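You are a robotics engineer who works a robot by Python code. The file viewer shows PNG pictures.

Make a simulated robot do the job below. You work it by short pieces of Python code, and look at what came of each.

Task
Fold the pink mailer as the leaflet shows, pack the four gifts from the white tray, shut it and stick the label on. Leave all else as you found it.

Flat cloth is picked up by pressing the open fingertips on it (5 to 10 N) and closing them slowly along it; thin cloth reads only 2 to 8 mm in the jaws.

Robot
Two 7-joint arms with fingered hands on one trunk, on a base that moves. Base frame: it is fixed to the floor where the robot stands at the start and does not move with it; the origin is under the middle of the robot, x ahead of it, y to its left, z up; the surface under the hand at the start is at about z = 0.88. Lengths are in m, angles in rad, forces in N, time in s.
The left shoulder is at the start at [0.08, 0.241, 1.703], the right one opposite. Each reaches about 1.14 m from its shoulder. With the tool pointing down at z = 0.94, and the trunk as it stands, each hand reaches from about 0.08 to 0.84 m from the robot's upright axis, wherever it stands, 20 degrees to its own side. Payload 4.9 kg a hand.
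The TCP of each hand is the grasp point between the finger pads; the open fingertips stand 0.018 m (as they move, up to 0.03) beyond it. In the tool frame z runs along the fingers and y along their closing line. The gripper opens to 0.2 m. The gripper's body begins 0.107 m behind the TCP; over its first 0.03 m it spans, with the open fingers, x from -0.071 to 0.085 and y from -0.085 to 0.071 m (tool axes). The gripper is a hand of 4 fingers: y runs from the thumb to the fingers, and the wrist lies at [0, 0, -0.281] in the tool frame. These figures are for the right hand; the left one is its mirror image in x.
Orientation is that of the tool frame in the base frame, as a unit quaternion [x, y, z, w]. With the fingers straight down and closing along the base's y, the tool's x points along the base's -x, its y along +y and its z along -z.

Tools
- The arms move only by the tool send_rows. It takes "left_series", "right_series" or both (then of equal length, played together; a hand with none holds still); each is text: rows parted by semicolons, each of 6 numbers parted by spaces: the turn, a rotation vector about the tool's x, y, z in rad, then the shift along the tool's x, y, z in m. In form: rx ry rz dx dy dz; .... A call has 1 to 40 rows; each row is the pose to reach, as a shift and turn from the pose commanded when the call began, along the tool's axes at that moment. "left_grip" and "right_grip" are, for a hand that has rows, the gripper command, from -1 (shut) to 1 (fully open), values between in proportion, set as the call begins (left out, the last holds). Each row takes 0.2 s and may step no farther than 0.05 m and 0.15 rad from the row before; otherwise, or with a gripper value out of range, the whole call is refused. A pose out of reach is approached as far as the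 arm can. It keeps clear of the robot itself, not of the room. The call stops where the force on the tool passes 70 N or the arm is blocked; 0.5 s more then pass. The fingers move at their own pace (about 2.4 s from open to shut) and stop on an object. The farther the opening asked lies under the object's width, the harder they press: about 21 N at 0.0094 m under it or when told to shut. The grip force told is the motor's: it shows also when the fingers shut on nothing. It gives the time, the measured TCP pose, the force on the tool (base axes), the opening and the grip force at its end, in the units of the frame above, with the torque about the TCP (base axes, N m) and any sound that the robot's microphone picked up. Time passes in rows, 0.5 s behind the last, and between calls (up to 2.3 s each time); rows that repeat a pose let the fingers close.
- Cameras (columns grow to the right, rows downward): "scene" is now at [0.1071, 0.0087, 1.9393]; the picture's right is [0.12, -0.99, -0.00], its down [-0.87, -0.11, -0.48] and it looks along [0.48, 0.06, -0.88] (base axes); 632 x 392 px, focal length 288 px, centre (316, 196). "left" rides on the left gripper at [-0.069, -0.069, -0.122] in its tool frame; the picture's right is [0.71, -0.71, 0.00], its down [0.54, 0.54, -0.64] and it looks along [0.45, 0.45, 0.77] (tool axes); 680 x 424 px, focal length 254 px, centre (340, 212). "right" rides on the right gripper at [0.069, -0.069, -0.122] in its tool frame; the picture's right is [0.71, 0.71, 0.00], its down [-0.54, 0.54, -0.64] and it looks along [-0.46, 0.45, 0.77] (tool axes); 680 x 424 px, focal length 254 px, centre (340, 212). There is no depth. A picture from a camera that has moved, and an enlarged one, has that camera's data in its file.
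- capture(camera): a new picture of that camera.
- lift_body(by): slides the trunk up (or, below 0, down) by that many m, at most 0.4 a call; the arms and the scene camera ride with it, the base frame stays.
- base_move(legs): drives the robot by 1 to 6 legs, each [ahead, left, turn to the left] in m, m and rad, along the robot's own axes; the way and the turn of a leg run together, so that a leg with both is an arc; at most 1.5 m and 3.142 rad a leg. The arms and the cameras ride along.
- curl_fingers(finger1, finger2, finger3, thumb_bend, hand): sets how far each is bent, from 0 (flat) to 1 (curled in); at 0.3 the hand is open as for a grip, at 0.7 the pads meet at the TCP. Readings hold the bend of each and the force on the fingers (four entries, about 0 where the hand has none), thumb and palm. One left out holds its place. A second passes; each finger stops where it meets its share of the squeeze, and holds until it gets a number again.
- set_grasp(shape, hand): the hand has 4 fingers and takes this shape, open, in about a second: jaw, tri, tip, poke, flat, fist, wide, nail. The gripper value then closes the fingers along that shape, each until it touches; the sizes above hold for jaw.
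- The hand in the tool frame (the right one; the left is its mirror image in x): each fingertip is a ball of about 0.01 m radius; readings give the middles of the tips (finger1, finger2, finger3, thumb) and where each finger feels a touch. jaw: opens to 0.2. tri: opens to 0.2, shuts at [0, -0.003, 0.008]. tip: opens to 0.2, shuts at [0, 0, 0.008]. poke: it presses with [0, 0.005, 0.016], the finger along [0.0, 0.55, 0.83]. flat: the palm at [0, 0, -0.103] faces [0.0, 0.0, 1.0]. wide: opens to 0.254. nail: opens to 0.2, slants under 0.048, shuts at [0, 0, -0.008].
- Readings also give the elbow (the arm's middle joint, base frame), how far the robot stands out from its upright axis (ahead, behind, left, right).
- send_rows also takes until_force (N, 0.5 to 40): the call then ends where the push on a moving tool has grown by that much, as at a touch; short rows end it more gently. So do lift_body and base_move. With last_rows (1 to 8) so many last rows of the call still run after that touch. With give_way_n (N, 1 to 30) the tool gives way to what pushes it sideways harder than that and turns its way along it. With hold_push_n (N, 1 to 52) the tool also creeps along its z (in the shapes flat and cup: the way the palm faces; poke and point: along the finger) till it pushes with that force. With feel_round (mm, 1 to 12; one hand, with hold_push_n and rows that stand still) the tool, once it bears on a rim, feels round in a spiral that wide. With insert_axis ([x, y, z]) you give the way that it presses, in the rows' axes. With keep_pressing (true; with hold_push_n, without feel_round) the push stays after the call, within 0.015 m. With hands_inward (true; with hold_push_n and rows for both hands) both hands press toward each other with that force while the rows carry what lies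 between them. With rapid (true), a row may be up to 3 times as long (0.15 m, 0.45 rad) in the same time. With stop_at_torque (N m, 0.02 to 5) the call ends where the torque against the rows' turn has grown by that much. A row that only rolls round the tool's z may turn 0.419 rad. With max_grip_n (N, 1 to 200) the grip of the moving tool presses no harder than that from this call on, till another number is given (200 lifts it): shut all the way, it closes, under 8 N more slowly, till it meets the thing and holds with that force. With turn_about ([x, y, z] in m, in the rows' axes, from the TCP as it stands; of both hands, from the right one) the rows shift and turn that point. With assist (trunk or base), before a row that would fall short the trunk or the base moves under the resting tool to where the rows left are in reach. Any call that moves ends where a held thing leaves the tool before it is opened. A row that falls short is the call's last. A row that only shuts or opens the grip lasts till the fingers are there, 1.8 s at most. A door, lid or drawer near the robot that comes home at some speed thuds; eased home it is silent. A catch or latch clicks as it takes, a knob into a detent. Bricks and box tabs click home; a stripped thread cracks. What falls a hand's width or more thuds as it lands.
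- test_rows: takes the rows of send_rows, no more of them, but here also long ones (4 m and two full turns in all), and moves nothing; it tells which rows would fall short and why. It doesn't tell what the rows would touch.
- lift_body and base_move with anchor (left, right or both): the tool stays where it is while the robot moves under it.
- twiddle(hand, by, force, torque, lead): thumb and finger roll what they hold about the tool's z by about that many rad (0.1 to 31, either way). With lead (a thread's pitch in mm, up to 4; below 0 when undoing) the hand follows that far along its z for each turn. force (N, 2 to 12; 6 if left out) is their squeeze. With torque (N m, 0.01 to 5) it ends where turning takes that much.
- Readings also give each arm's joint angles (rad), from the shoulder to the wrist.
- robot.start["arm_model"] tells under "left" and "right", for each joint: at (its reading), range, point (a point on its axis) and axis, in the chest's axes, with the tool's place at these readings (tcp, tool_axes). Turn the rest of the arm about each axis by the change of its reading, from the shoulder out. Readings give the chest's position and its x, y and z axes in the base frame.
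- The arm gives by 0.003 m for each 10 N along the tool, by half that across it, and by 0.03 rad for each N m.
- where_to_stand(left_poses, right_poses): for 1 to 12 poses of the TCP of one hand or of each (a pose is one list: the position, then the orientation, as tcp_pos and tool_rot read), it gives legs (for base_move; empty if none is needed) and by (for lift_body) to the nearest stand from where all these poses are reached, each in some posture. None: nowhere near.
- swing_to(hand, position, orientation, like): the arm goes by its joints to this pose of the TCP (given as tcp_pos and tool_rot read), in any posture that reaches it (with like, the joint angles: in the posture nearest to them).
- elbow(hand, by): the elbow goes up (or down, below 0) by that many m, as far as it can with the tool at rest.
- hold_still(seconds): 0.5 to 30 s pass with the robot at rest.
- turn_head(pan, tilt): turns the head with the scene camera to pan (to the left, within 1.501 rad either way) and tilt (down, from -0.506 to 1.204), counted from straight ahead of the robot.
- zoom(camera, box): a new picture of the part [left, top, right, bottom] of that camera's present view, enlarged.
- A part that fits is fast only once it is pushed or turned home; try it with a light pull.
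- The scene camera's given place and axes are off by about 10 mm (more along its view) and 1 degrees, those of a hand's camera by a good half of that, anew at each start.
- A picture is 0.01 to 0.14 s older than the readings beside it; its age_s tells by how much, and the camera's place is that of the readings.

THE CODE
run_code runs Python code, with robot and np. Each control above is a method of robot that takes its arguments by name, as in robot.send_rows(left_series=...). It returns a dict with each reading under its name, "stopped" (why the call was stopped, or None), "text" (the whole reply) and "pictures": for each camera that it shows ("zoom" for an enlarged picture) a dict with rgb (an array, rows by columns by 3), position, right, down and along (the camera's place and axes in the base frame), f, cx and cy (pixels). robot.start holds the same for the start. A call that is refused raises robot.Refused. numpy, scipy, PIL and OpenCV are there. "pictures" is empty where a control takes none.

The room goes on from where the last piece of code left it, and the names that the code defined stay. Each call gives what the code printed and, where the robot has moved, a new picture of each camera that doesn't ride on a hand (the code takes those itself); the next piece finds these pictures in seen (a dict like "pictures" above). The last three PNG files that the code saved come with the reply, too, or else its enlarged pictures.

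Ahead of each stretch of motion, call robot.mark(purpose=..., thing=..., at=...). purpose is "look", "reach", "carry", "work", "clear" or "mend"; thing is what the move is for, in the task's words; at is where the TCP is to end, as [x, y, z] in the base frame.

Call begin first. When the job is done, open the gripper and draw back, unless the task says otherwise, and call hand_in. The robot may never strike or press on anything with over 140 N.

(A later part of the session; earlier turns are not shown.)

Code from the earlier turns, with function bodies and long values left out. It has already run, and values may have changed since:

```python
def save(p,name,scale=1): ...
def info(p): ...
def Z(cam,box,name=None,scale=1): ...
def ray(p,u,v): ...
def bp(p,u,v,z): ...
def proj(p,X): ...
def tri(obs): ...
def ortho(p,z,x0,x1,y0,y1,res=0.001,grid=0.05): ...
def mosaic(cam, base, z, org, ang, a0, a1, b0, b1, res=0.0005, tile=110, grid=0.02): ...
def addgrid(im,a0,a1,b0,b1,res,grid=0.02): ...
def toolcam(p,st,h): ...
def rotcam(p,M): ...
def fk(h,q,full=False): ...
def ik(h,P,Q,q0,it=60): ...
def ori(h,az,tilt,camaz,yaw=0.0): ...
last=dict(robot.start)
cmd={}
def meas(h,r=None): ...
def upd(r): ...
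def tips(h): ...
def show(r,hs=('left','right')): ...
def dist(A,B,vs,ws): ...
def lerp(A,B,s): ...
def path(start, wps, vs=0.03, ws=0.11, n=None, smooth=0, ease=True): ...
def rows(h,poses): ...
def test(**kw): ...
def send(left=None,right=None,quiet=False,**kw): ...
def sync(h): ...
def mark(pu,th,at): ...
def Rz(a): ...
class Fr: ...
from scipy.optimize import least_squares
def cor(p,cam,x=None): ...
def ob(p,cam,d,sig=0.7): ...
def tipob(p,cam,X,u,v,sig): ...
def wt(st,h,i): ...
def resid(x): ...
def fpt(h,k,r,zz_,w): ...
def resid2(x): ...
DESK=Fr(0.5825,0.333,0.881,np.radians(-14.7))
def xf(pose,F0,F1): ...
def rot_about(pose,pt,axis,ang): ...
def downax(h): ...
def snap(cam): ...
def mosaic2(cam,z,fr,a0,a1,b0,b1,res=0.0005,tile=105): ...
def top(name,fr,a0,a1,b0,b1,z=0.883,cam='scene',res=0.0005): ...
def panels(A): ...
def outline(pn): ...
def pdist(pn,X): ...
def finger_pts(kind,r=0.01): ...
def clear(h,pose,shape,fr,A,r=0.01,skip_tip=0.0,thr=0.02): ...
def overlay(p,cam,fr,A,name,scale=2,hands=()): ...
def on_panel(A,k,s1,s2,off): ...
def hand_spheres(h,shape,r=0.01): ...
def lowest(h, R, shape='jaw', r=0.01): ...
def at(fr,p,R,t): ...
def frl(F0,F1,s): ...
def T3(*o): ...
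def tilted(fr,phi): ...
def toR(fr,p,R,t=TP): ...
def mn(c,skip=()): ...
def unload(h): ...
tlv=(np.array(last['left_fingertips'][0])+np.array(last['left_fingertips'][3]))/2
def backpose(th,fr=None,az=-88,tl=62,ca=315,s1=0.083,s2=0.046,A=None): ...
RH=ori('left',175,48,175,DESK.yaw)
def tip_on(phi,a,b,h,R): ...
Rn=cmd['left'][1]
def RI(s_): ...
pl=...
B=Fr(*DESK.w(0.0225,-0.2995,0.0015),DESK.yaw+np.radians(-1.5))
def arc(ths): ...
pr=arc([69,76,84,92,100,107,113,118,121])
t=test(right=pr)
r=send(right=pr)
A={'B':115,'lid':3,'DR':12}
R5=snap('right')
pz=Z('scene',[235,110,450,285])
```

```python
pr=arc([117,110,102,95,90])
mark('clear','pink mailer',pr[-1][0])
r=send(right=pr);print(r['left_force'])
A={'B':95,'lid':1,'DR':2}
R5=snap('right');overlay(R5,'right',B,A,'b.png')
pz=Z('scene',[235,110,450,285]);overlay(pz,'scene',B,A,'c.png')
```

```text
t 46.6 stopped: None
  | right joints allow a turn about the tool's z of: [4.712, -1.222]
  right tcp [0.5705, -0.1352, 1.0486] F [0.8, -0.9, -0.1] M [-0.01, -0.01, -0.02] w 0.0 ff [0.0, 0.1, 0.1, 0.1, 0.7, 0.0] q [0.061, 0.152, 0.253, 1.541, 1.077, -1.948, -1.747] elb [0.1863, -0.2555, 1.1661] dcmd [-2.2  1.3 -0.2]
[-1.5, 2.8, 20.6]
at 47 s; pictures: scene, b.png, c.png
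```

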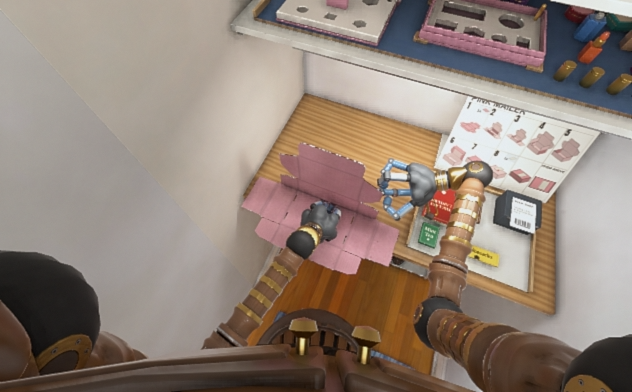

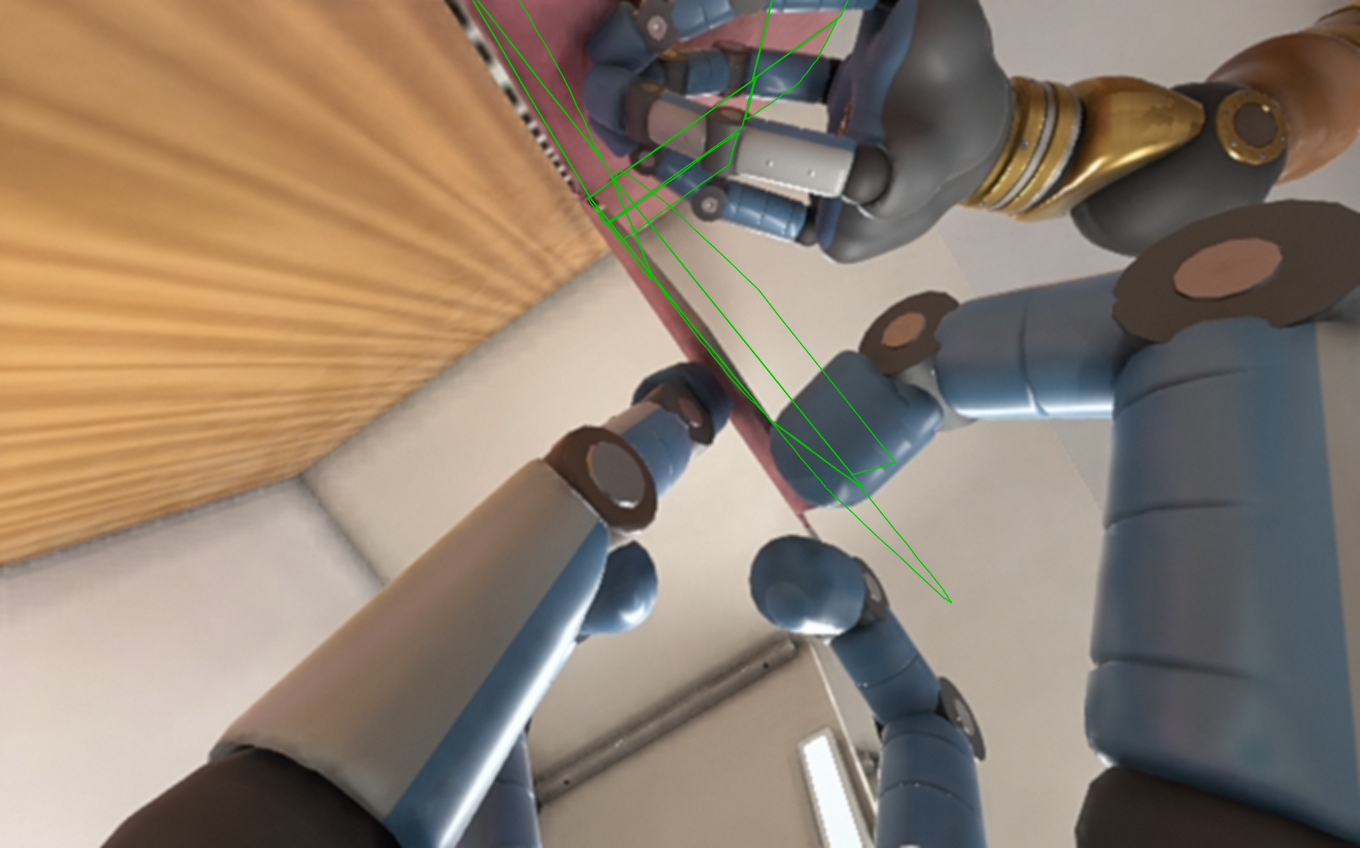

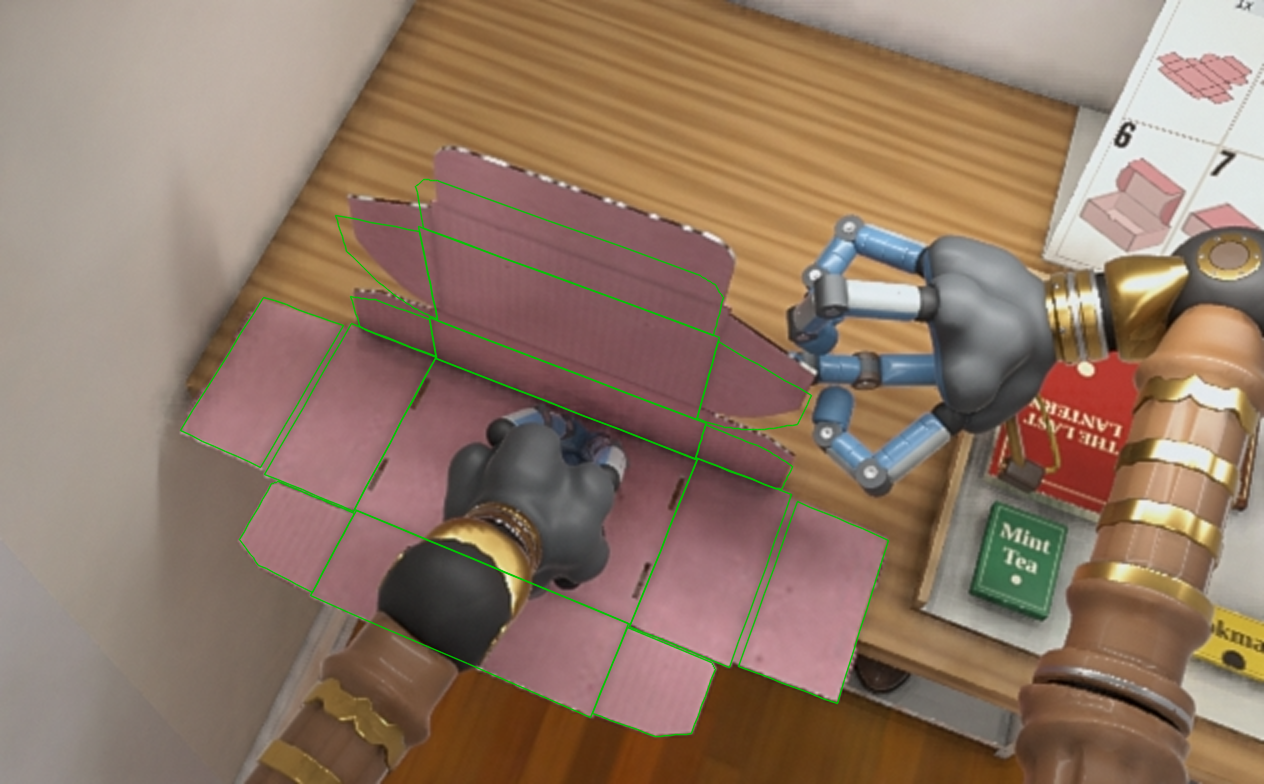

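```python
pr=arc([85,78,72,68])
mark('clear','pink mailer',pr[-1][0])
r=send(right=pr);print(r['left_force'],[l for l in r['text'].split('\n') if 'touch' in l])
A={'B':72,'lid':1,'DR':2}
R5=snap('right');overlay(R5,'right',B,A,'b.png')
pz=Z('scene',[235,110,450,285]);overlay(pz,'scene',B,A,'c.png')
```

```text
t 47.8 stopped: None
  | right joints allow a turn about the tool's z of: [4.887, -1.047]
  right tcp [0.6289, -0.1502, 1.031] F [0.3, 0.8, 0.5] M [-0.03, 0.03, 0.02] w 0.0 ff [0.0, 0.0, 0.1, 0.0, 0.3, 0.0] q [0.11, 0.337, 0.248, 1.218, 1.035, -1.957, -1.899] elb [0.2641, -0.2695, 1.1953] dcmd [-2.1  3.3 -0.8]
[-4.0, 2.4, 19.2] ['right_touch: [-, -, -, [0.0077, 0.0059, 0.0102]]']
at 48 s; pictures: scene, b.png, c.png
```

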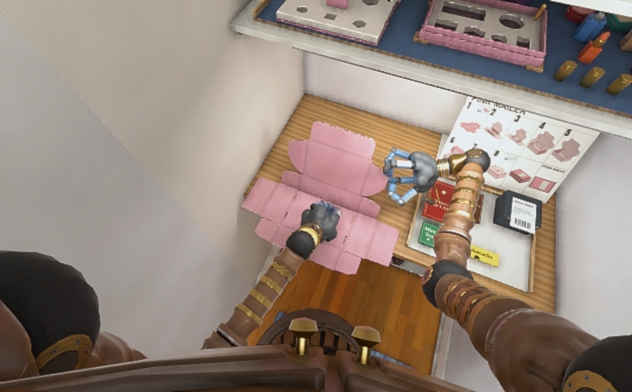

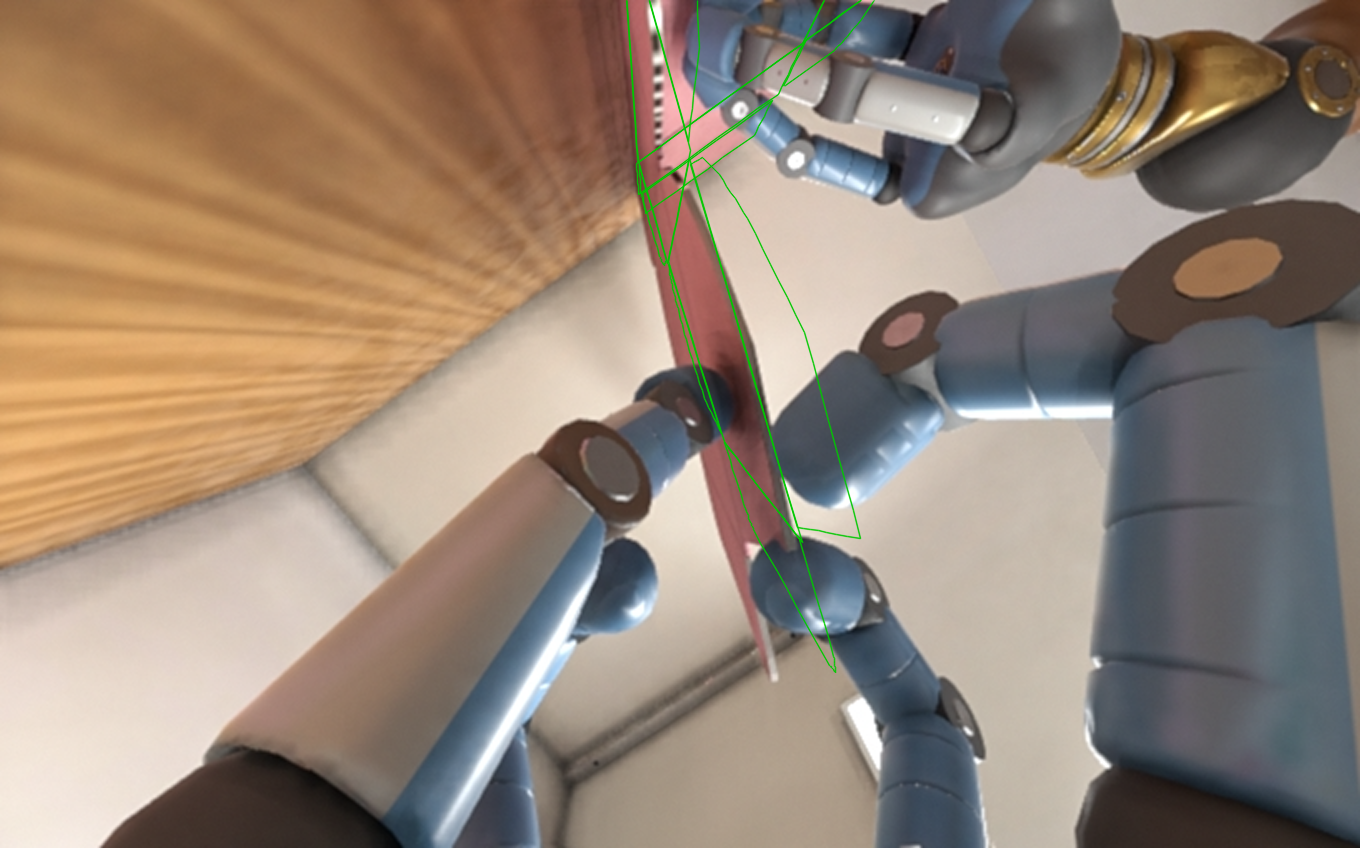

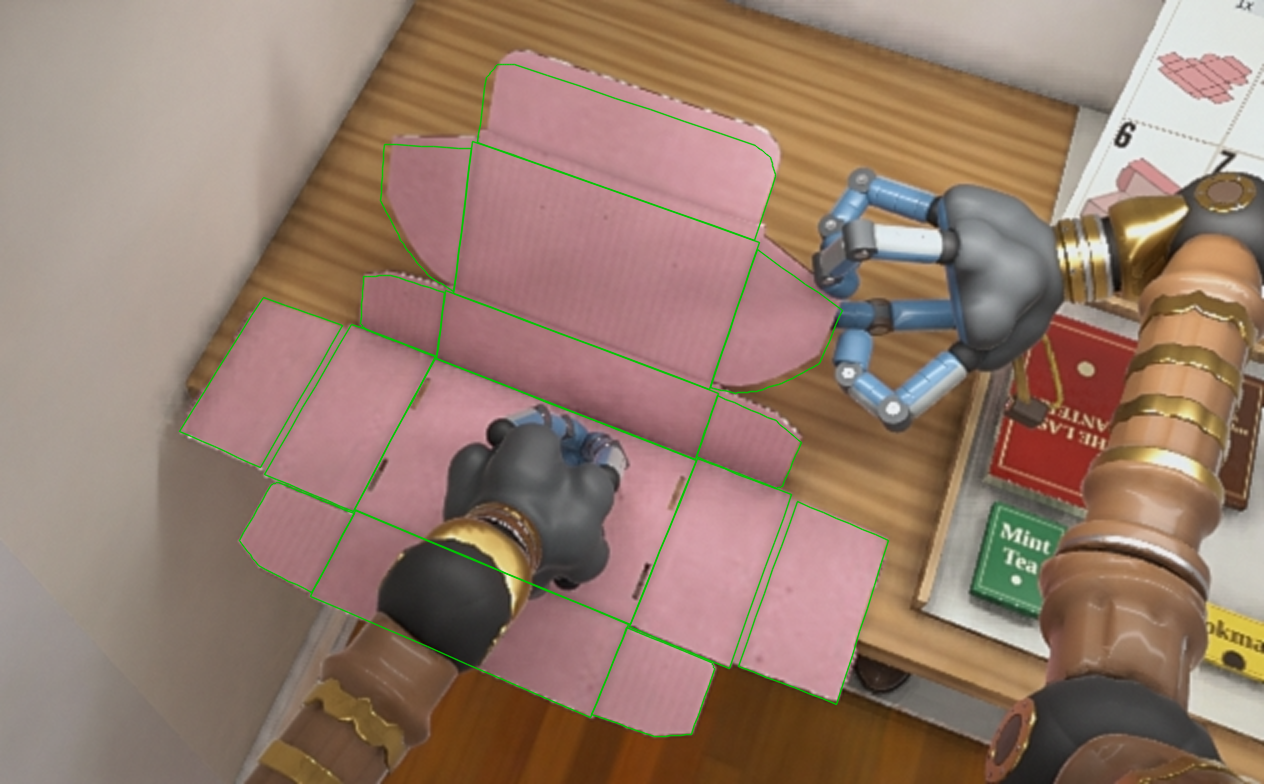

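```python
for tl in(62,66,70):
  for ca in(-90,90):
    R=ori('left',172,tl,172+ca,DESK.yaw);P=at(B,(-0.002,-0.02,0.0105),R,lowest('left',R))
    print(tl,ca,[(th,mn(clear('left',P,'jaw',B,{'B':th},thr=.05),('base','desk','F'))) for th in(135,140,145,150)],clear('left',P,'jaw',B,{},skip_tip=.03))
for th in(90,110,125,135,145):
  for s1,s2 in((0.05,0.025),):
    res=[]
    for az in range(-90,-54,10):
      for tl in(35,45,55,65):
        for ca in (300,315,330):
            P,A=backpose(th,None,az,tl,ca,s1,s2)
            res.append((mn(clear('right',P,'poke',B,A,skip_tip=0.025,thr=0.05)),az,tl,ca))
    res.sort(reverse=True);print(th,DESK.l(P[0]).round(3),res[:9])
```

```text
62 -90 [(135, 7), (140, -6), (145, -25), (150, -29)] {'base': 0, 'F': 1, 'desk': 8}
62 90 [(135, 7), (140, -6), (145, -25), (150, -29)] {'base': 0, 'F': 1, 'desk': 8}
66 -90 [(135, 12), (140, 0), (145, -14), (150, -27)] {'base': -5, 'F': -3, 'desk': 6}
66 90 [(135, 12), (140, 0), (145, -14), (150, -27)] {'base': -5, 'F': -3, 'desk': 6}
70 -90 [(135, 17), (140, 5), (145, -7), (150, -23)] {'base': -9, 'F': -7, 'desk': 5}
70 90 [(135, 17), (140, 5), (145, -7), (150, -23)] {'base': -9, 'F': -7, 'desk': 5}
90 [ 0.112 -0.443  0.133] [(1, -80, 45, 300), (1, -80, 35, 300), (0, -90, 65, 315), (0, -90, 55, 315), (-1, -80, 65, 315), (-1, -80, 55, 315), (-1, -80, 55, 300), (-1, -90, 45, 315), (-2, -80, 65, 300)]
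110 [ 0.067 -0.442  0.129] [(3, -60, 65, 330), (2, -60, 55, 330), (0, -60, 65, 315), (0, -60, 45, 330), (0, -90, 65, 330), (-2, -60, 55, 315), (-2, -90, 65, 315), (-3, -60, 35, 330), (-3, -70, 65, 330)]
125 [ 0.036 -0.441  0.117] [(5, -60, 65, 330), (5, -60, 55, 330), (4, -60, 45, 330), (3, -60, 65, 315), (2, -60, 35, 330), (1, -60, 55, 315), (0, -60, 65, 300), (-1, -70, 65, 330), (-2, -60, 45, 315)]
135 [ 0.017 -0.441  0.104] [(7, -60, 55, 330), (7, -60, 45, 330), (6, -60, 65, 330), (6, -60, 35, 330), (5, -60, 65, 315), (4, -60, 65, 300), (4, -60, 55, 315), (2, -60, 45, 315), (1, -60, 55, 300)]
145 [ 0.001 -0.44   0.088] [(11, -60, 35, 330), (10, -60, 45, 330), (9, -60, 55, 330), (9, -60, 55, 300), (9, -60, 45, 300), (9, -60, 35, 300), (8, -60, 55, 315), (7, -60, 65, 330), (7, -60, 65, 315)]
at 48 s; pictures: none, as the robot has not moved
```

```python
def hh(Pl,shl,Pr,shr,rl=0.01,rr=0.01):
    a=hand_spheres('left',shl,rl);b=hand_spheres('right',shr,rr)
    X=Pl[0]+a[:,:3]@Pl[1].T;Y=Pr[0]+b[:,:3]@Pr[1].T
    return round(1000*(np.linalg.norm(X[:,None]-Y,axis=-1)-a[:,3:]-b[:,3]).min())
RH2=ori('left',80,14,125,DESK.yaw);t_h2=lowest('left',RH2)
H2=at(B,(0.034,0.055,0.0105),RH2,t_h2)
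for F_ in(90,150,170):print(F_,clear('left',H2,'jaw',B,{'B':55,'F':F_},thr=0.03))
def frontpose(th,az,tl,ca,r=0.061,b=-0.065,off=-0.0122):
    A={'B':55,'F':th};return toR(B,on_panel(A,'F',r,b,off),ori('right',az,tl,az+ca,DESK.yaw)),A
for th in(0,20,45,70,100,130,155,170):
    res=[]
    for az in(-170,-150,-130,-110):
      for tl in(10,25,40,55):
        for ca in (315,):
            P,A=frontpose(th,az,tl,ca)
            res.append((min(mn(clear('right',P,'poke',B,A,skip_tip=0.012,thr=0.05)),hh(H2,'jaw',P,'poke')),az,tl))
    res.sort(reverse=True);print(th,res[:10])
```

```text
90 {'base': -2, 'B': 20, 'lid': 24, 'desk': 0}
150 {'base': -2, 'F': 0, 'B': 20, 'lid': 24, 'desk': 0}
170 {'base': -2, 'F': 6, 'B': 20, 'lid': 24, 'desk': 0}
0 [(-2, -150, 55), (-2, -170, 55), (-3, -130, 55), (-5, -110, 55), (-7, -170, 40), (-8, -150, 40), (-11, -110, 40), (-11, -130, 40), (-11, -170, 25), (-12, -110, 25)]
20 [(2, -170, 55), (1, -130, 55), (0, -110, 55), (0, -170, 40), (-1, -150, 40), (-3, -130, 40), (-4, -150, 55), (-5, -170, 25), (-7, -150, 25), (-9, -130, 25)]
45 [(8, -170, 55), (6, -170, 40), (2, -110, 55), (2, -130, 40), (2, -170, 25), (1, -150, 40), (1, -150, 25), (-1, -130, 25), (-2, -110, 40), (-2, -170, 10)]
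70 [(13, -170, 55), (11, -170, 40), (8, -170, 25), (7, -150, 25), (5, -170, 10), (4, -130, 25), (4, -150, 10), (2, -110, 55), (2, -110, 40), (2, -130, 40)]
100 [(15, -170, 55), (15, -170, 40), (13, -170, 25), (12, -150, 25), (11, -170, 10), (10, -150, 10), (9, -130, 25), (9, -150, 40), (8, -130, 10), (6, -130, 40)]
130 [(15, -170, 25), (15, -170, 10), (14, -150, 25), (14, -150, 10), (14, -170, 40), (12, -150, 40), (12, -170, 55), (11, -130, 25), (10, -110, 10), (10, -130, 40)]
155 [(14, -150, 10), (14, -170, 10), (13, -170, 25), (12, -150, 25), (11, -130, 25), (10, -170, 40), (9, -110, 25), (9, -150, 40), (8, -130, 40), (7, -170, 55)]
170 [(13, -150, 10), (13, -170, 10), (10, -130, 25), (10, -150, 25), (10, -170, 25), (9, -110, 25), (7, -150, 40), (7, -170, 40), (6, -130, 40), (5, -110, 40)]
at 48 s; pictures: none, as the robot has not moved
```

```python
def farc(ths):
    return [frontpose(th,-150,np.interp(th,[0,60,130,175],[44,38,26,20]),315,off=np.interp(th,[0,25],[-0.019,-0.0122]))[0] for th in ths]
F0=farc([0])[0]
Fpre=(F0[0]+DESK.R@np.array([-0.04,-0.012,-0.006]),F0[1])
rel=arc([62,56,52])
out=(rel[-1][0]+DESK.R@np.array([0,-0.05,0]),rel[-1][1])
w1=toR(DESK,(0.05,-0.53,0.10),ori('right',-115,50,-115+318,DESK.yaw))
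w2=toR(DESK,(-0.13,-0.45,0.06),ori('right',-140,42,-140+315,DESK.yaw))
Fhi=(Fpre[0]+[0,0,0.03]+DESK.R@np.array([-0.005,0,0]),Fpre[1])
pr=rel+path(rel[-1],[out,w1,w2,Fhi,Fpre],0.03,0.1,smooth=2)
print(len(pr),[mn(clear('right',P,'poke',B,{'B':52},skip_tip=0.0)) for P in pr])
t=test(right=pr)
t=test(right=[w1,w2,Fpre,F0]+farc([30,60,90,120,150,170]))
```

```text
26 [-10, -12, 0, 0, -2, 4, 12, 30, 30, 30, 30, 30, 30, 30, 30, 30, 30, 30, 30, 30, 30, 30, 17, 9, 11, 7]
right hand would fall short: row 21 (row 21: the arm would meet the robot's body; short by 0.017 m and 0.035 rad; no clear posture reaches the last pose from here; it does with the base 0.0 m ahead and 0.1 to the left; it does with the tool turned by [-0.07, 0.244, 0.0] rad about the base axes; with assist the robot looks for a place from which the rows are in reach)
right fingertips at the last pose, as now bent (base frame): [[0.294, 0.037, 0.889], [0.328, 0.01, 0.913], [0.312, -0.03, 0.89], [0.334, 0.012, 0.856]]
right hand would fall short: row 2, 6, 7, 8, 9, 10 (row 2: the arm would meet the robot's body; short by 0.028 m and 0.07 rad; another posture of the arm reaches the last pose; with assist the robot looks for a place from which the rows are in reach)
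right fingertips at the last pose, as now bent (base frame): [[0.465, 0.011, 0.946], [0.506, -0.014, 0.959], [0.484, -0.056, 0.947], [0.49, -0.019, 0.903]]
at 48 s; pictures: scene
```

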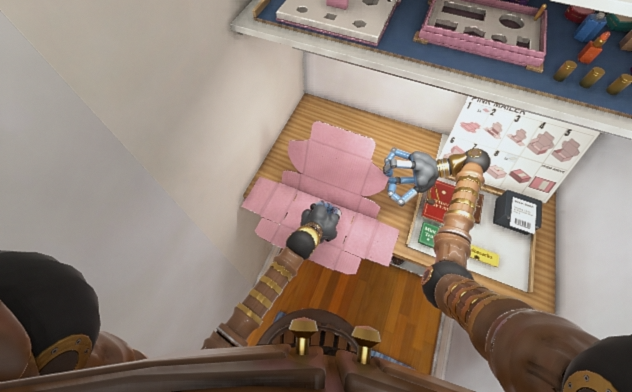

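```python
cmd['left']=unload('left')
w1b=toR(DESK,(0.17,-0.53,0.11),ori('right',-100,55,-100+318,DESK.yaw))
pr=rel+path(rel[-1],[out,w1b],0.02,0.1,smooth=1)
Lup=(meas('left')[0]+[0,0,0.014],meas('left')[1]);H2h=(H2[0]+[0,0,0.012],H2[1])
pl=[cmd['left']]*2+path(cmd['left'],[Lup,H2h],0.02,0.12,smooth=1)
print(len(pr),len(pl),[mn(clear('left',P,'jaw',B,{'B':55})) for P in pl])
t=test(left=pl,right=pr+[pr[-1]]*(len(pl)-len(pr))) if len(pl)>=len(pr) else test(left=pl+[pl[-1]]*(len(pr)-len(pl)),right=pr)
assert 'every row is in reach' in t['text']
mark('clear','pink mailer',w1b[0])
r=send(left=pl,right=pr);sync('left');sync('right')
A={'B':51}
R5=snap('right');overlay(R5,'right',B,A,'b.png')
pz=Z('scene',[235,110,450,285]);overlay(pz,'scene',B,A,'c.png')
```

```text
13 14 [-7, -7, 2, 9, 11, 11, 11, 11, 11, 11, 11, 11, 11, 10]
every row is in reach
left fingertips at the last pose, as now bent (base frame): [[0.559, 0.074, 0.904], [0.565, 0.064, 0.905], [0.578, 0.068, 0.903], [0.571, 0.08, 0.903]]
right fingertips at the last pose, as now bent (base frame): [[0.564, -0.242, 1.015], [0.603, -0.236, 1.045], [0.627, -0.269, 1.019], [0.612, -0.221, 0.99]]
t 51.2 stopped: None
  | left joints allow a turn about the tool's z of: [1.222, -4.887]
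  | right joints allow a turn about the tool's z of: [4.538, -1.396]
  left tcp [0.5694, 0.0725, 0.911] F [-0.5, -0.3, -0.3] M [-0.02, -0.02, -0.03] w 0.0 ff [0.0, 0.1, 0.0, 0.1, 0.0, 0.0] q [-0.291, 0.162, 0.103, 1.55, 0.222, -1.772, -1.777] elb [0.1894, 0.2133, 1.1667] dcmd [-3.6 -1.4 -4.2]
  right tcp [0.6094, -0.2276, 0.9931] F [-0.3, 0.0, 0.4] M [-0.01, -0.01, 0.01] w 0.0 ff [0.0, 0.0, 0.1, 0.0, 0.1, 0.0] q [0.138, 0.042, 0.298, 1.63, 0.949, -1.637, -1.55] elb [0.137, -0.2601, 1.1568] dcmd [-0.3  1.1 -2.5]
at 51 s; pictures: scene, b.png, c.png
```

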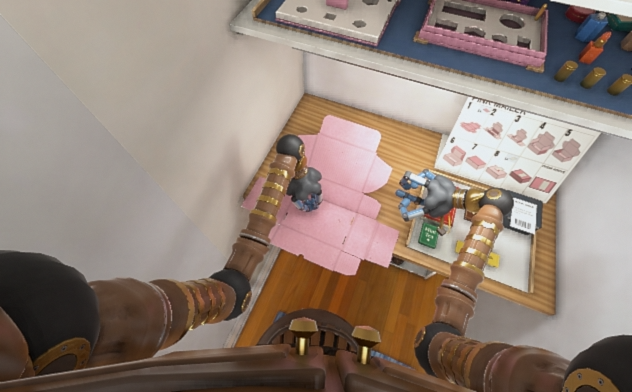

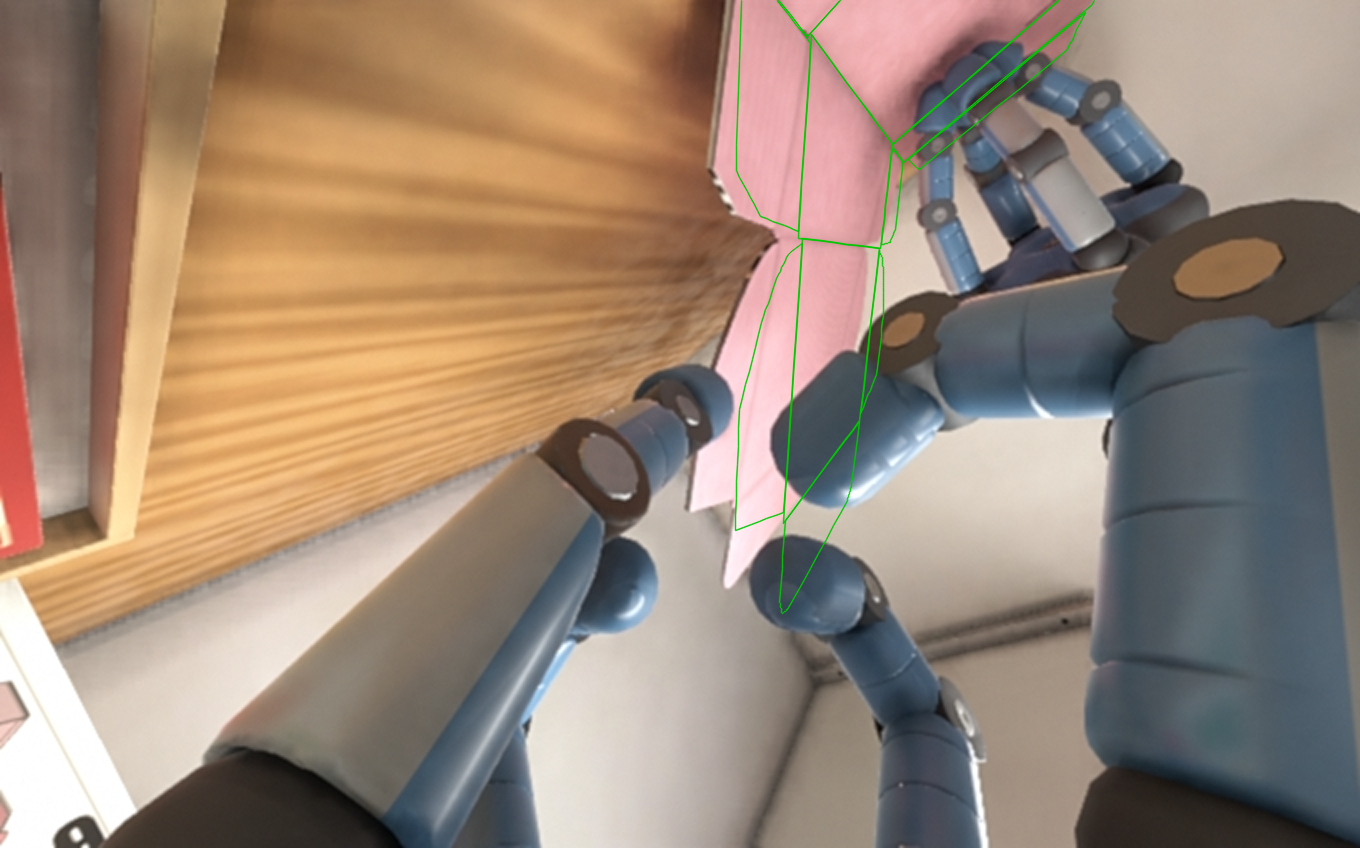

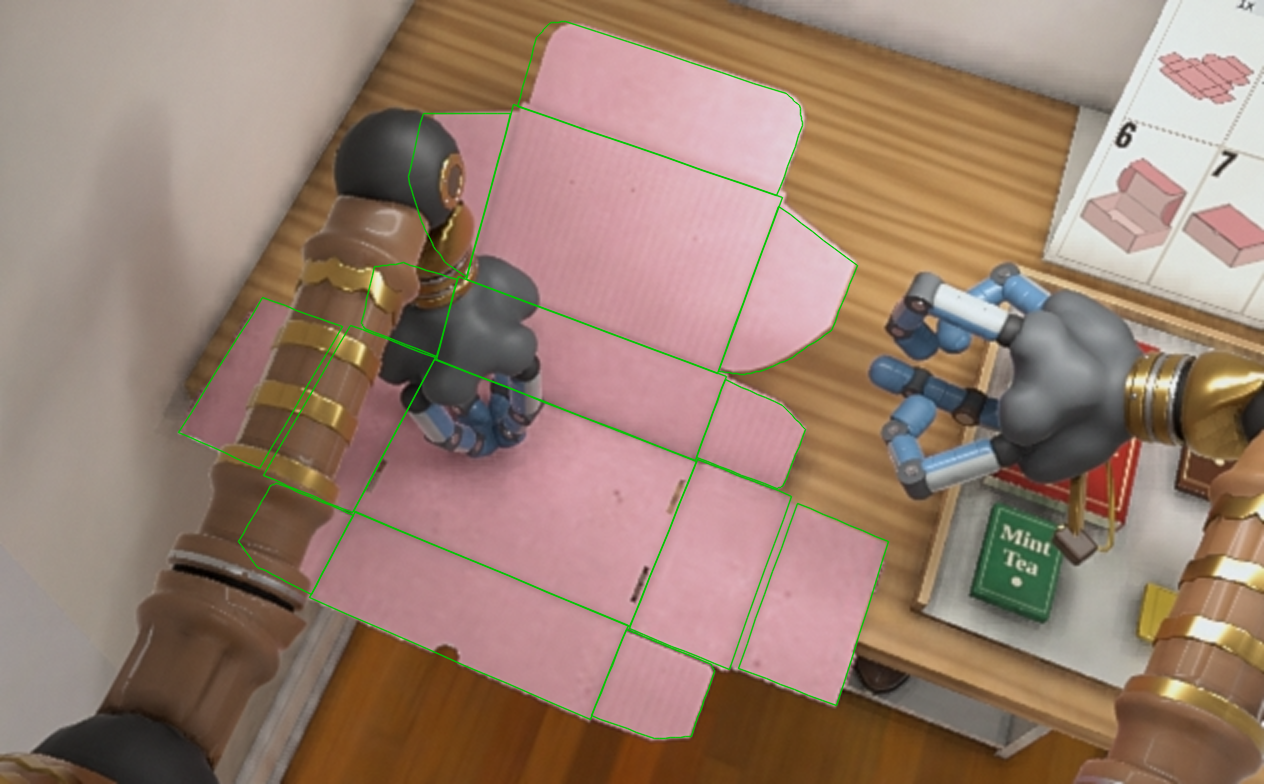

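```python
mark('reach','pink mailer',cmd['right'][0]+[-0.135,0.035,0])
r=upd(robot.base_move(legs=[[-0.135,0.035,0.0]],anchor='left'));sync('left');sync('right');show(r);print(r['robot x, y, heading'],r['stands out'])
print(B.l(tips('left')).round(4),DESK.l(tips('right')[3]))
pr=path(cmd['right'],[w2,Fhi,Fpre],0.03,0.1,smooth=2)
print(len(pr),[mn(clear('right',P,'poke',B,{'B':44},skip_tip=0.0)) for P in pr])
t=test(right=pr+[F0]+farc([30,60,90,120,150,170]))
```

```text
t 54.4 stopped: None
  left tcp [0.569, 0.0725, 0.9107] F [0.2, 1.0, -0.7] M [-0.01, -0.03, -0.02] w 0.0 ff [0.0, 0.0, 0.0, 0.0, 0.0, 0.1] q [-0.26, 0.511, 0.08, 1.044, 0.195, -1.62, -1.812] elb [0.1917, 0.2135, 1.2353] dcmd [0. 0. 0.]
  right tcp [0.4747, -0.1912, 0.9942] F [0.6, 0.7, -0.7] M [-0.03, -0.03, -0.03] w 0.0 ff [0.0, 0.0, 0.1, 0.0, 0.1, 0.0] q [0.138, 0.042, 0.298, 1.63, 0.949, -1.637, -1.55] elb [-0.0002, -0.2259, 1.1586] dcmd [0. 0. 0.]
[-0.1347, 0.0312, 0.001] [0.789, 0.3, 0.335, 0.503]
[[0.0188 0.0437 0.0209]
 [0.0288 0.034  0.0208]
 [0.0401 0.0415 0.0191]
 [0.0305 0.0508 0.0182]] [ 0.02958316 -0.52750353  0.10880964]
14 [30, 30, 30, 30, 30, 30, 30, 30, 30, 30, 16, 9, 12, 7]
every row is in reach
right fingertips at the last pose, as now bent (base frame): [[0.467, 0.009, 0.947], [0.508, -0.016, 0.96], [0.485, -0.058, 0.948], [0.492, -0.021, 0.904]]
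at 54 s; pictures: scene
```

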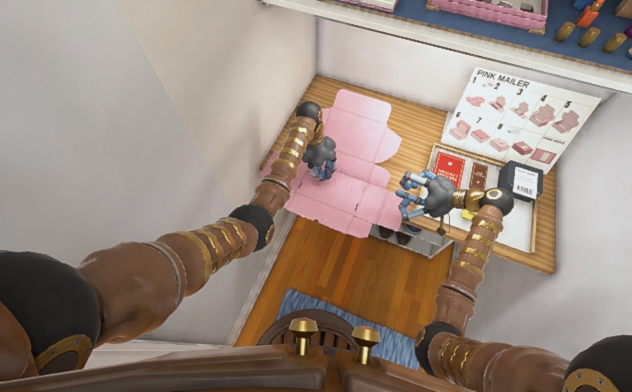

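```python
RH2=cmd['left'][1];tb=np.mean(last['left_fingertips'],0)
H2=at(B,(0.036,0.045,0.0115),RH2,tb)
pl=path(cmd['left'],[H2],n=4)
mark('reach','pink mailer',F0[0])
r=send(left=pl,right=pr+path(Fpre,[F0],0.016))
mark('work','pink mailer',H2[0])
r=send(left=[cmd['left']]*4,hold_push_n=30,insert_axis=downax('left'),keep_pressing=True)
print(B.l(tips('left')).round(4),B.l(tips('right')[3]).round(4))
A={'B':44}
R5=snap('right');overlay(R5,'right',B,A,'b.png')
pz=Z('scene',[250,85,450,255]);overlay(pz,'scene',B,A,'c.png')
```

```text
t 59.1 stopped: None
  | left joints allow a turn about the tool's z of: [1.222, -5.236]
  | right joints allow a turn about the tool's z of: [0.0, -4.189]
  left tcp [0.5787, 0.0744, 0.9053] F [1.2, 0.1, 4.7] M [-0.03, -0.1, 0.01] w 0.0 ff [0.0, 0.0, 0.1, 0.0, 0.0, 0.0] q [-0.253, 0.538, 0.08, 0.983, 0.194, -1.583, -1.822] elb [0.2011, 0.2125, 1.2408] dcmd [2.8 1.3 2.9]
  right tcp [0.3725, 0.01, 0.869] F [-0.5, 0.4, 0.9] M [0.0, 0.05, 0.01] w 0.0 ff [0.0, 0.0, 0.3, 0.0, 0.0, 0.0] q [0.087, -0.403, -0.424, 1.78, -0.25, -0.648, 0.112] elb [-0.1928, -0.1767, 1.1797] dcmd [-0.2 -2.1  0.5]
t 60.0 stopped: None
  | left joints allow a turn about the tool's z of: [1.222, -5.236]
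  left tcp [0.5781, 0.0749, 0.9033] F [-6.2, 2.4, 32.0] M [0.03, 0.14, 0.02] w 0.0 ff [0.0, 0.0, 0.0, 0.1, 0.1, 0.0] q [-0.25, 0.55, 0.079, 0.955, 0.194, -1.569, -1.827] elb [0.2051, 0.2123, 1.2473] dcmd [0. 0. 0.]
[[0.0269 0.0485 0.0135]
 [0.0363 0.0385 0.0134]
 [0.0468 0.0449 0.0119]
 [0.0386 0.0556 0.0108]] [-0.138  -0.0662 -0.0192]
at 60 s; pictures: scene, b.png, c.png
```

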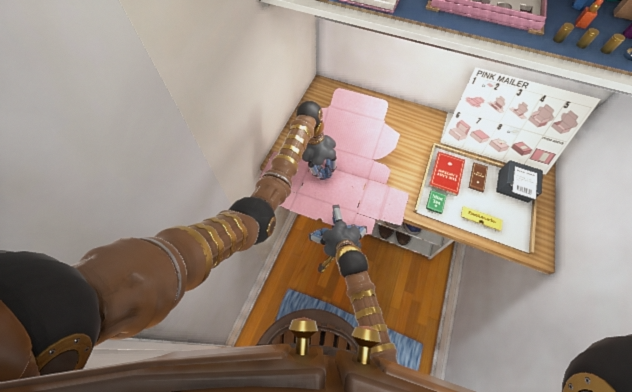

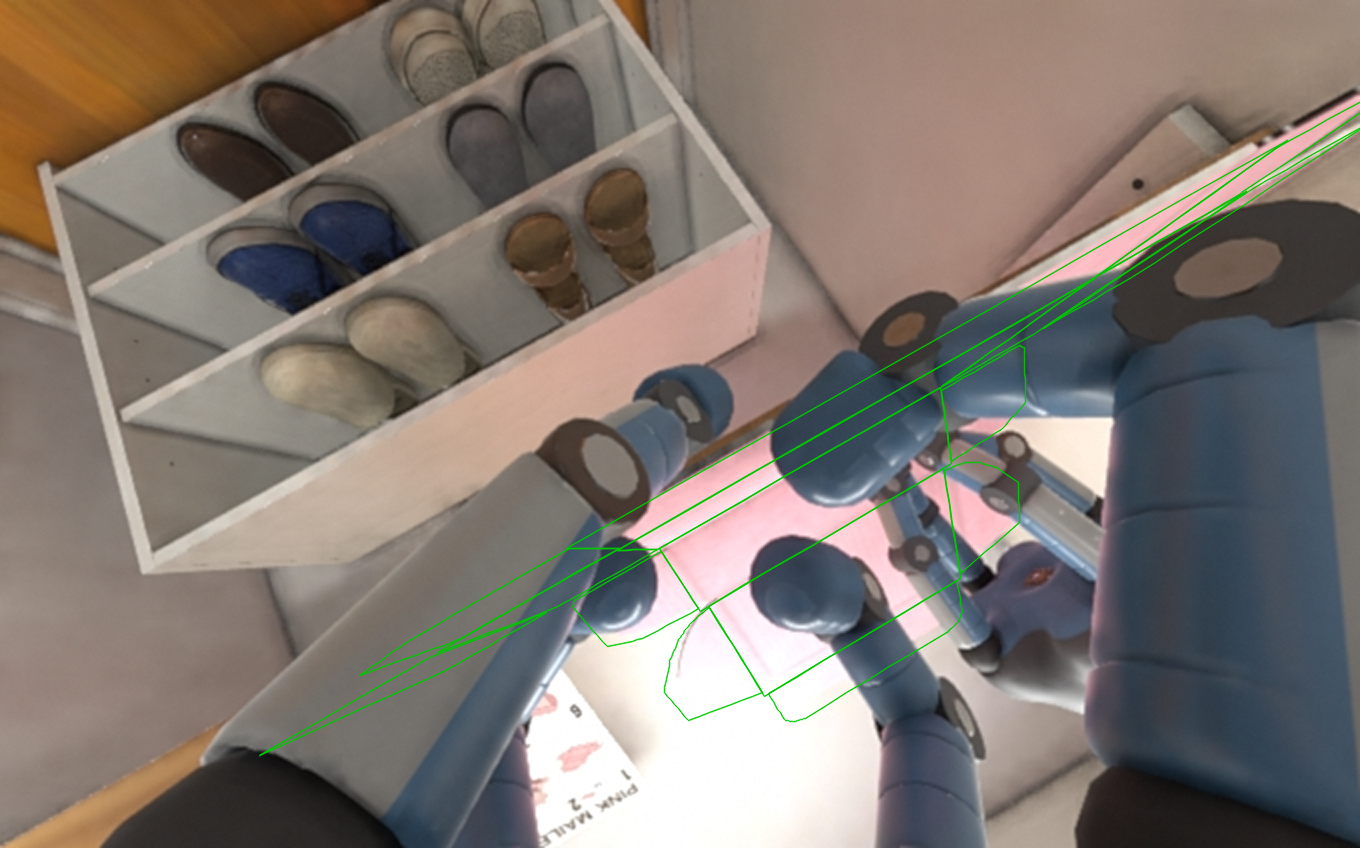

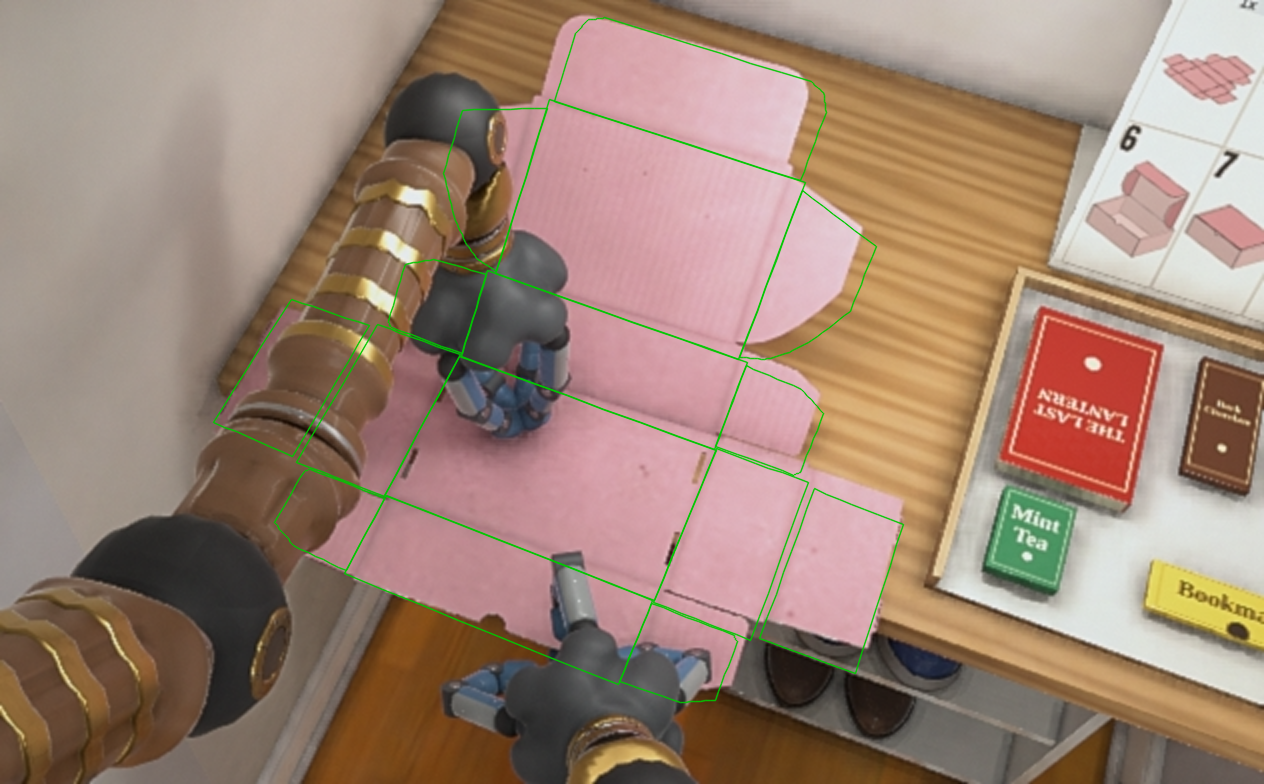

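```python
SL={'sRB':(0.0407,-0.1145),'sRF':(-0.0407,-0.1145),'sLB':(0.0407,0.1145),'sLF':(-0.0407,0.1145),'notch':None}
def feat(A,k):
    if isinstance(k,str):return np.r_[SL[k],0]
    pn=panels(A)[k[0]]
    if len(k)==2:return outline(pn)[k[1]]
    return pn[0]+pn[1]*k[1]+pn[2]*k[2]
def fit(obs,fr,A,free=(),move=True,scale=2):
    d=DESK.l(fr.o);y0=fr.yaw
    def mk(x):
        f=Fr(*DESK.w(x[0],x[1],d[2]),x[2]) if move else fr
        A2=dict(A);A2.update({k:x[3+i] for i,k in enumerate(free)});return f,A2
    def res(x):
        f,A2=mk(x);r=[]
        for p,cam,dd in obs:
            q=cor(p,cam)
            for k,uv in dd.items():r+=list(proj(q,f.w(feat(A2,k)))-np.array(uv)/scale)
        return np.r_[r,(x-x0)*1e-3]
    x0=np.r_[d[0],d[1],y0,[A.get(k,0) for k in free]]
    s=least_squares(res,x0,x_scale=np.r_[.001,.001,.01,np.ones(len(free))]);f,A2=mk(s.x)
    print('fit',DESK.l(f.o).round(4),'yaw %.1f'%np.degrees(f.yaw-DESK.yaw),{k:round(float(A2[k]),1) for k in free},'rms %.2f'%np.sqrt(np.mean(s.fun**2)))
    return f,A2
B,A=fit([(pz,'scene',{'sRB':(699,468),'sRF':(673,548),'sLF':(410,463),('RI',2):(902,498),('RI',1):(868,646),('lid',1):(792,166),('lid',2):(534,96),('F',0.0667,0):(492,615)})],B,{'B':44},['B'])
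overlay(pz,'scene',B,A,'c.png');overlay(R5,'right',B,A,'b.png')
print(B.l(tips('left')).round(4),B.l(tips('right')).round(4))
```

```text
fit [ 0.0286 -0.2989  0.0015] yaw 2.0 {'B': 41.1} rms 0.75
[[0.0238 0.0464 0.0135]
 [0.0325 0.0357 0.0134]
 [0.0434 0.0416 0.0119]
 [0.0359 0.0527 0.0108]] [[-0.1927 -0.0426  0.0136]
 [-0.1544 -0.0615  0.0377]
 [-0.1606 -0.1029  0.0147]
 [-0.1479 -0.0579 -0.0192]]
at 60 s; pictures: c.png, b.png
```

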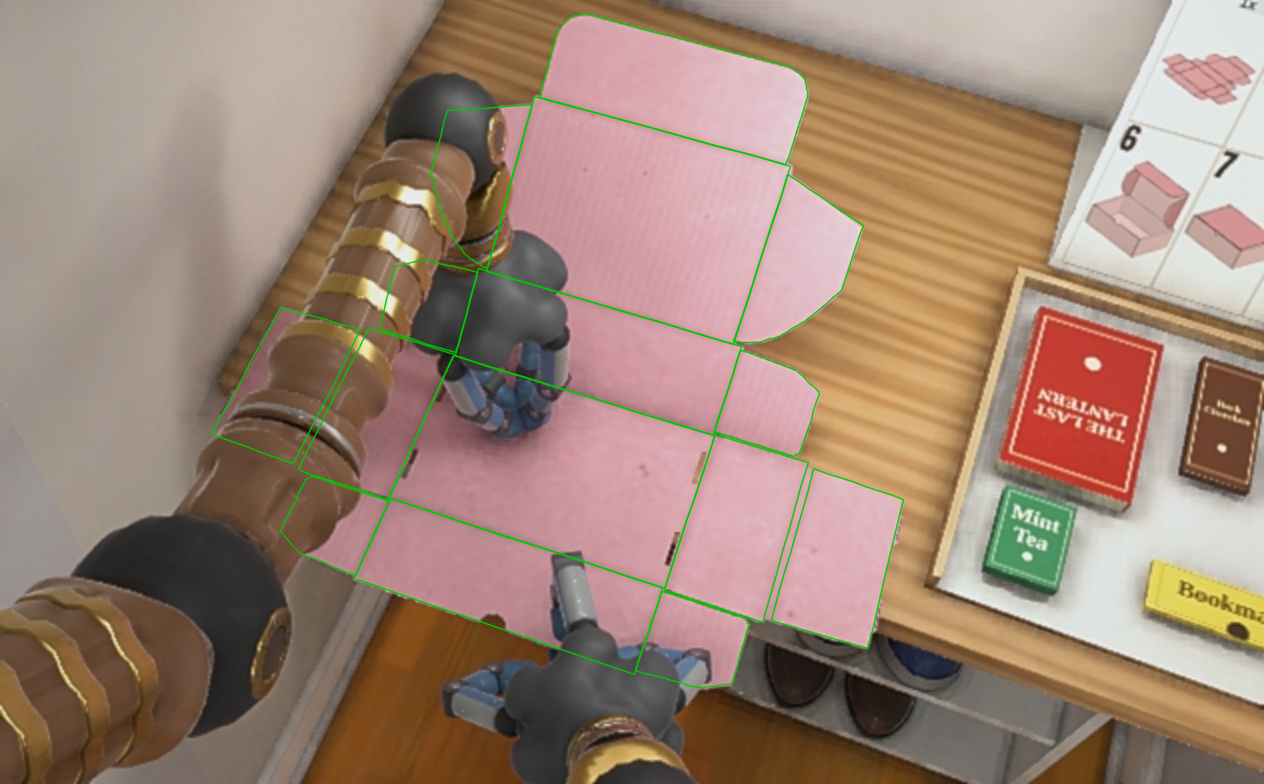

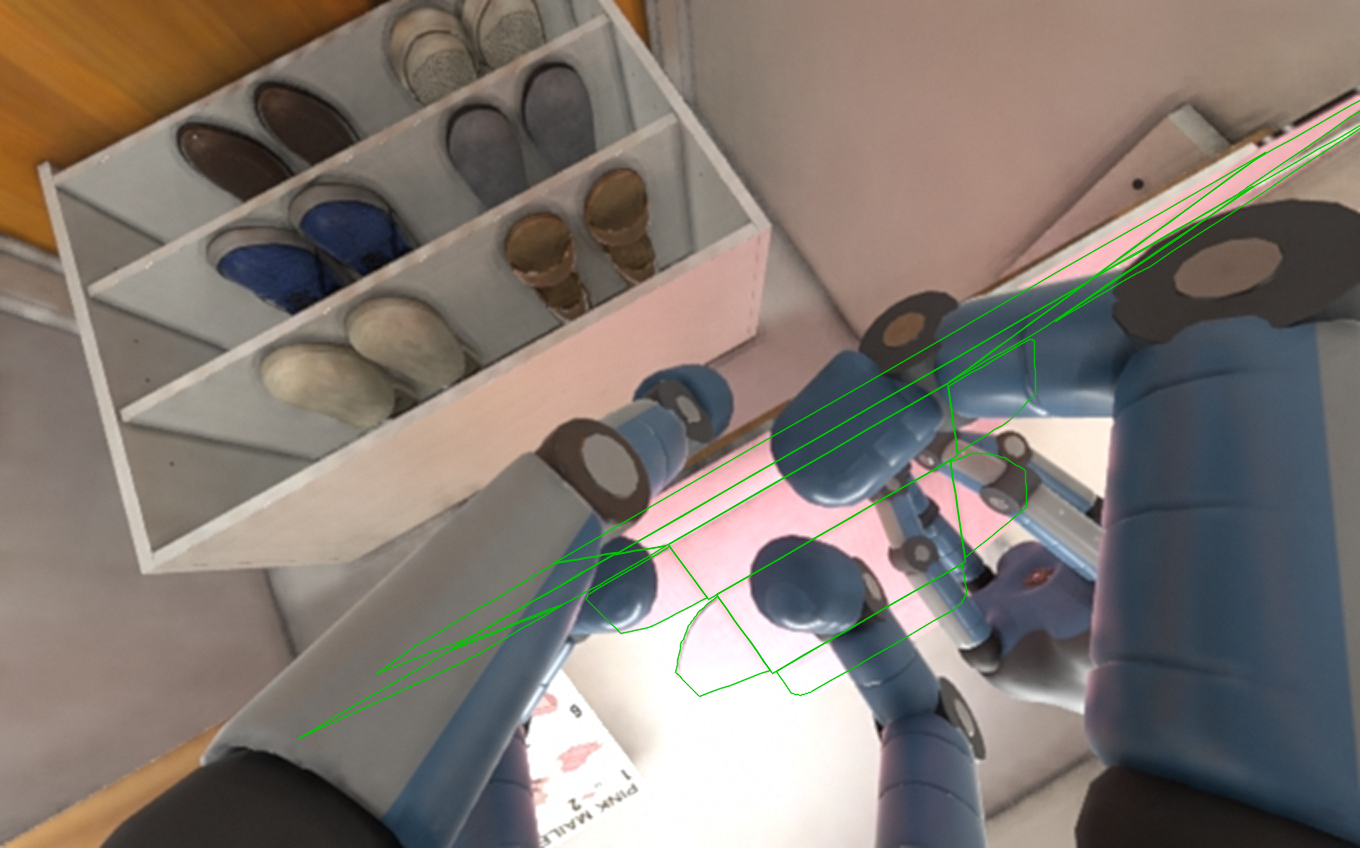

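```python
def farc(ths):
    out=[]
    for th in ths:
        az=np.interp(th,[0,15,90,150],[-163,-172,-170,-155]);tl=np.interp(th,[0,15,60,130,175],[46,47,40,26,20])
        A={'B':41,'F':th}
        out.append(toR(B,on_panel(A,'F',np.interp(th,[0,20,130,175],[0.066,0.063,0.060,0.058]),-0.06,np.interp(th,[0,25],[-0.017,-0.0115])),ori('right',az,tl,az+315,B.yaw)))
    return out
ths=[0,8,18,30,43,56,69,82,95,108,120,132,143,152,160,166,170]
pr=[lerp(cmd['right'],farc([0])[0],0.5)]+farc(ths)
print([min(mn(clear('right',P,'poke',B,{'B':41,'F':t_},skip_tip=0.02)),hh(cmd['left'],'jaw',P,'poke')) for P,t_ in zip(pr[1:],ths)])
t=test(right=pr);assert 'every row is in reach' in t['text']
mark('work','pink mailer',pr[-1][0])
r=send(right=pr);print(r['left_force'])
A={'B':41,'F':168}
R5=snap('right');overlay(R5,'right',B,A,'b.png');L5=snap('left');overlay(L5,'left',B,A,'a.png')
pz=Z('scene',[250,85,450,255]);overlay(pz,'scene',B,A,'c.png')
```

```text
[0, 2, 4, 6, 8, 10, 13, 16, 18, 20, 30, 30, 30, 19, 18, 17, 16]
every row is in reach
right fingertips at the last pose, as now bent (base frame): [[0.477, 0.012, 0.946], [0.515, -0.015, 0.958], [0.491, -0.055, 0.947], [0.5, -0.019, 0.903]]
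t 64.6 stopped: None
  | right joints allow a turn about the tool's z of: [2.793, -3.142]
  right tcp [0.4912, -0.0198, 0.9258] F [-24.6, -2.2, 35.5] M [-0.09, -0.28, -0.09] w 0.0 ff [0.1, 0.0, 0.0, 0.0, 43.3, 0.1] q [0.122, 0.058, -0.501, 1.686, -0.04, -1.372, 0.171] elb [0.0119, -0.1931, 1.1602] dcmd [-6.5 -1.9 15.1]
[8.9, 2.4, 28.9]
at 65 s; pictures: scene, b.png, a.png, c.png
```

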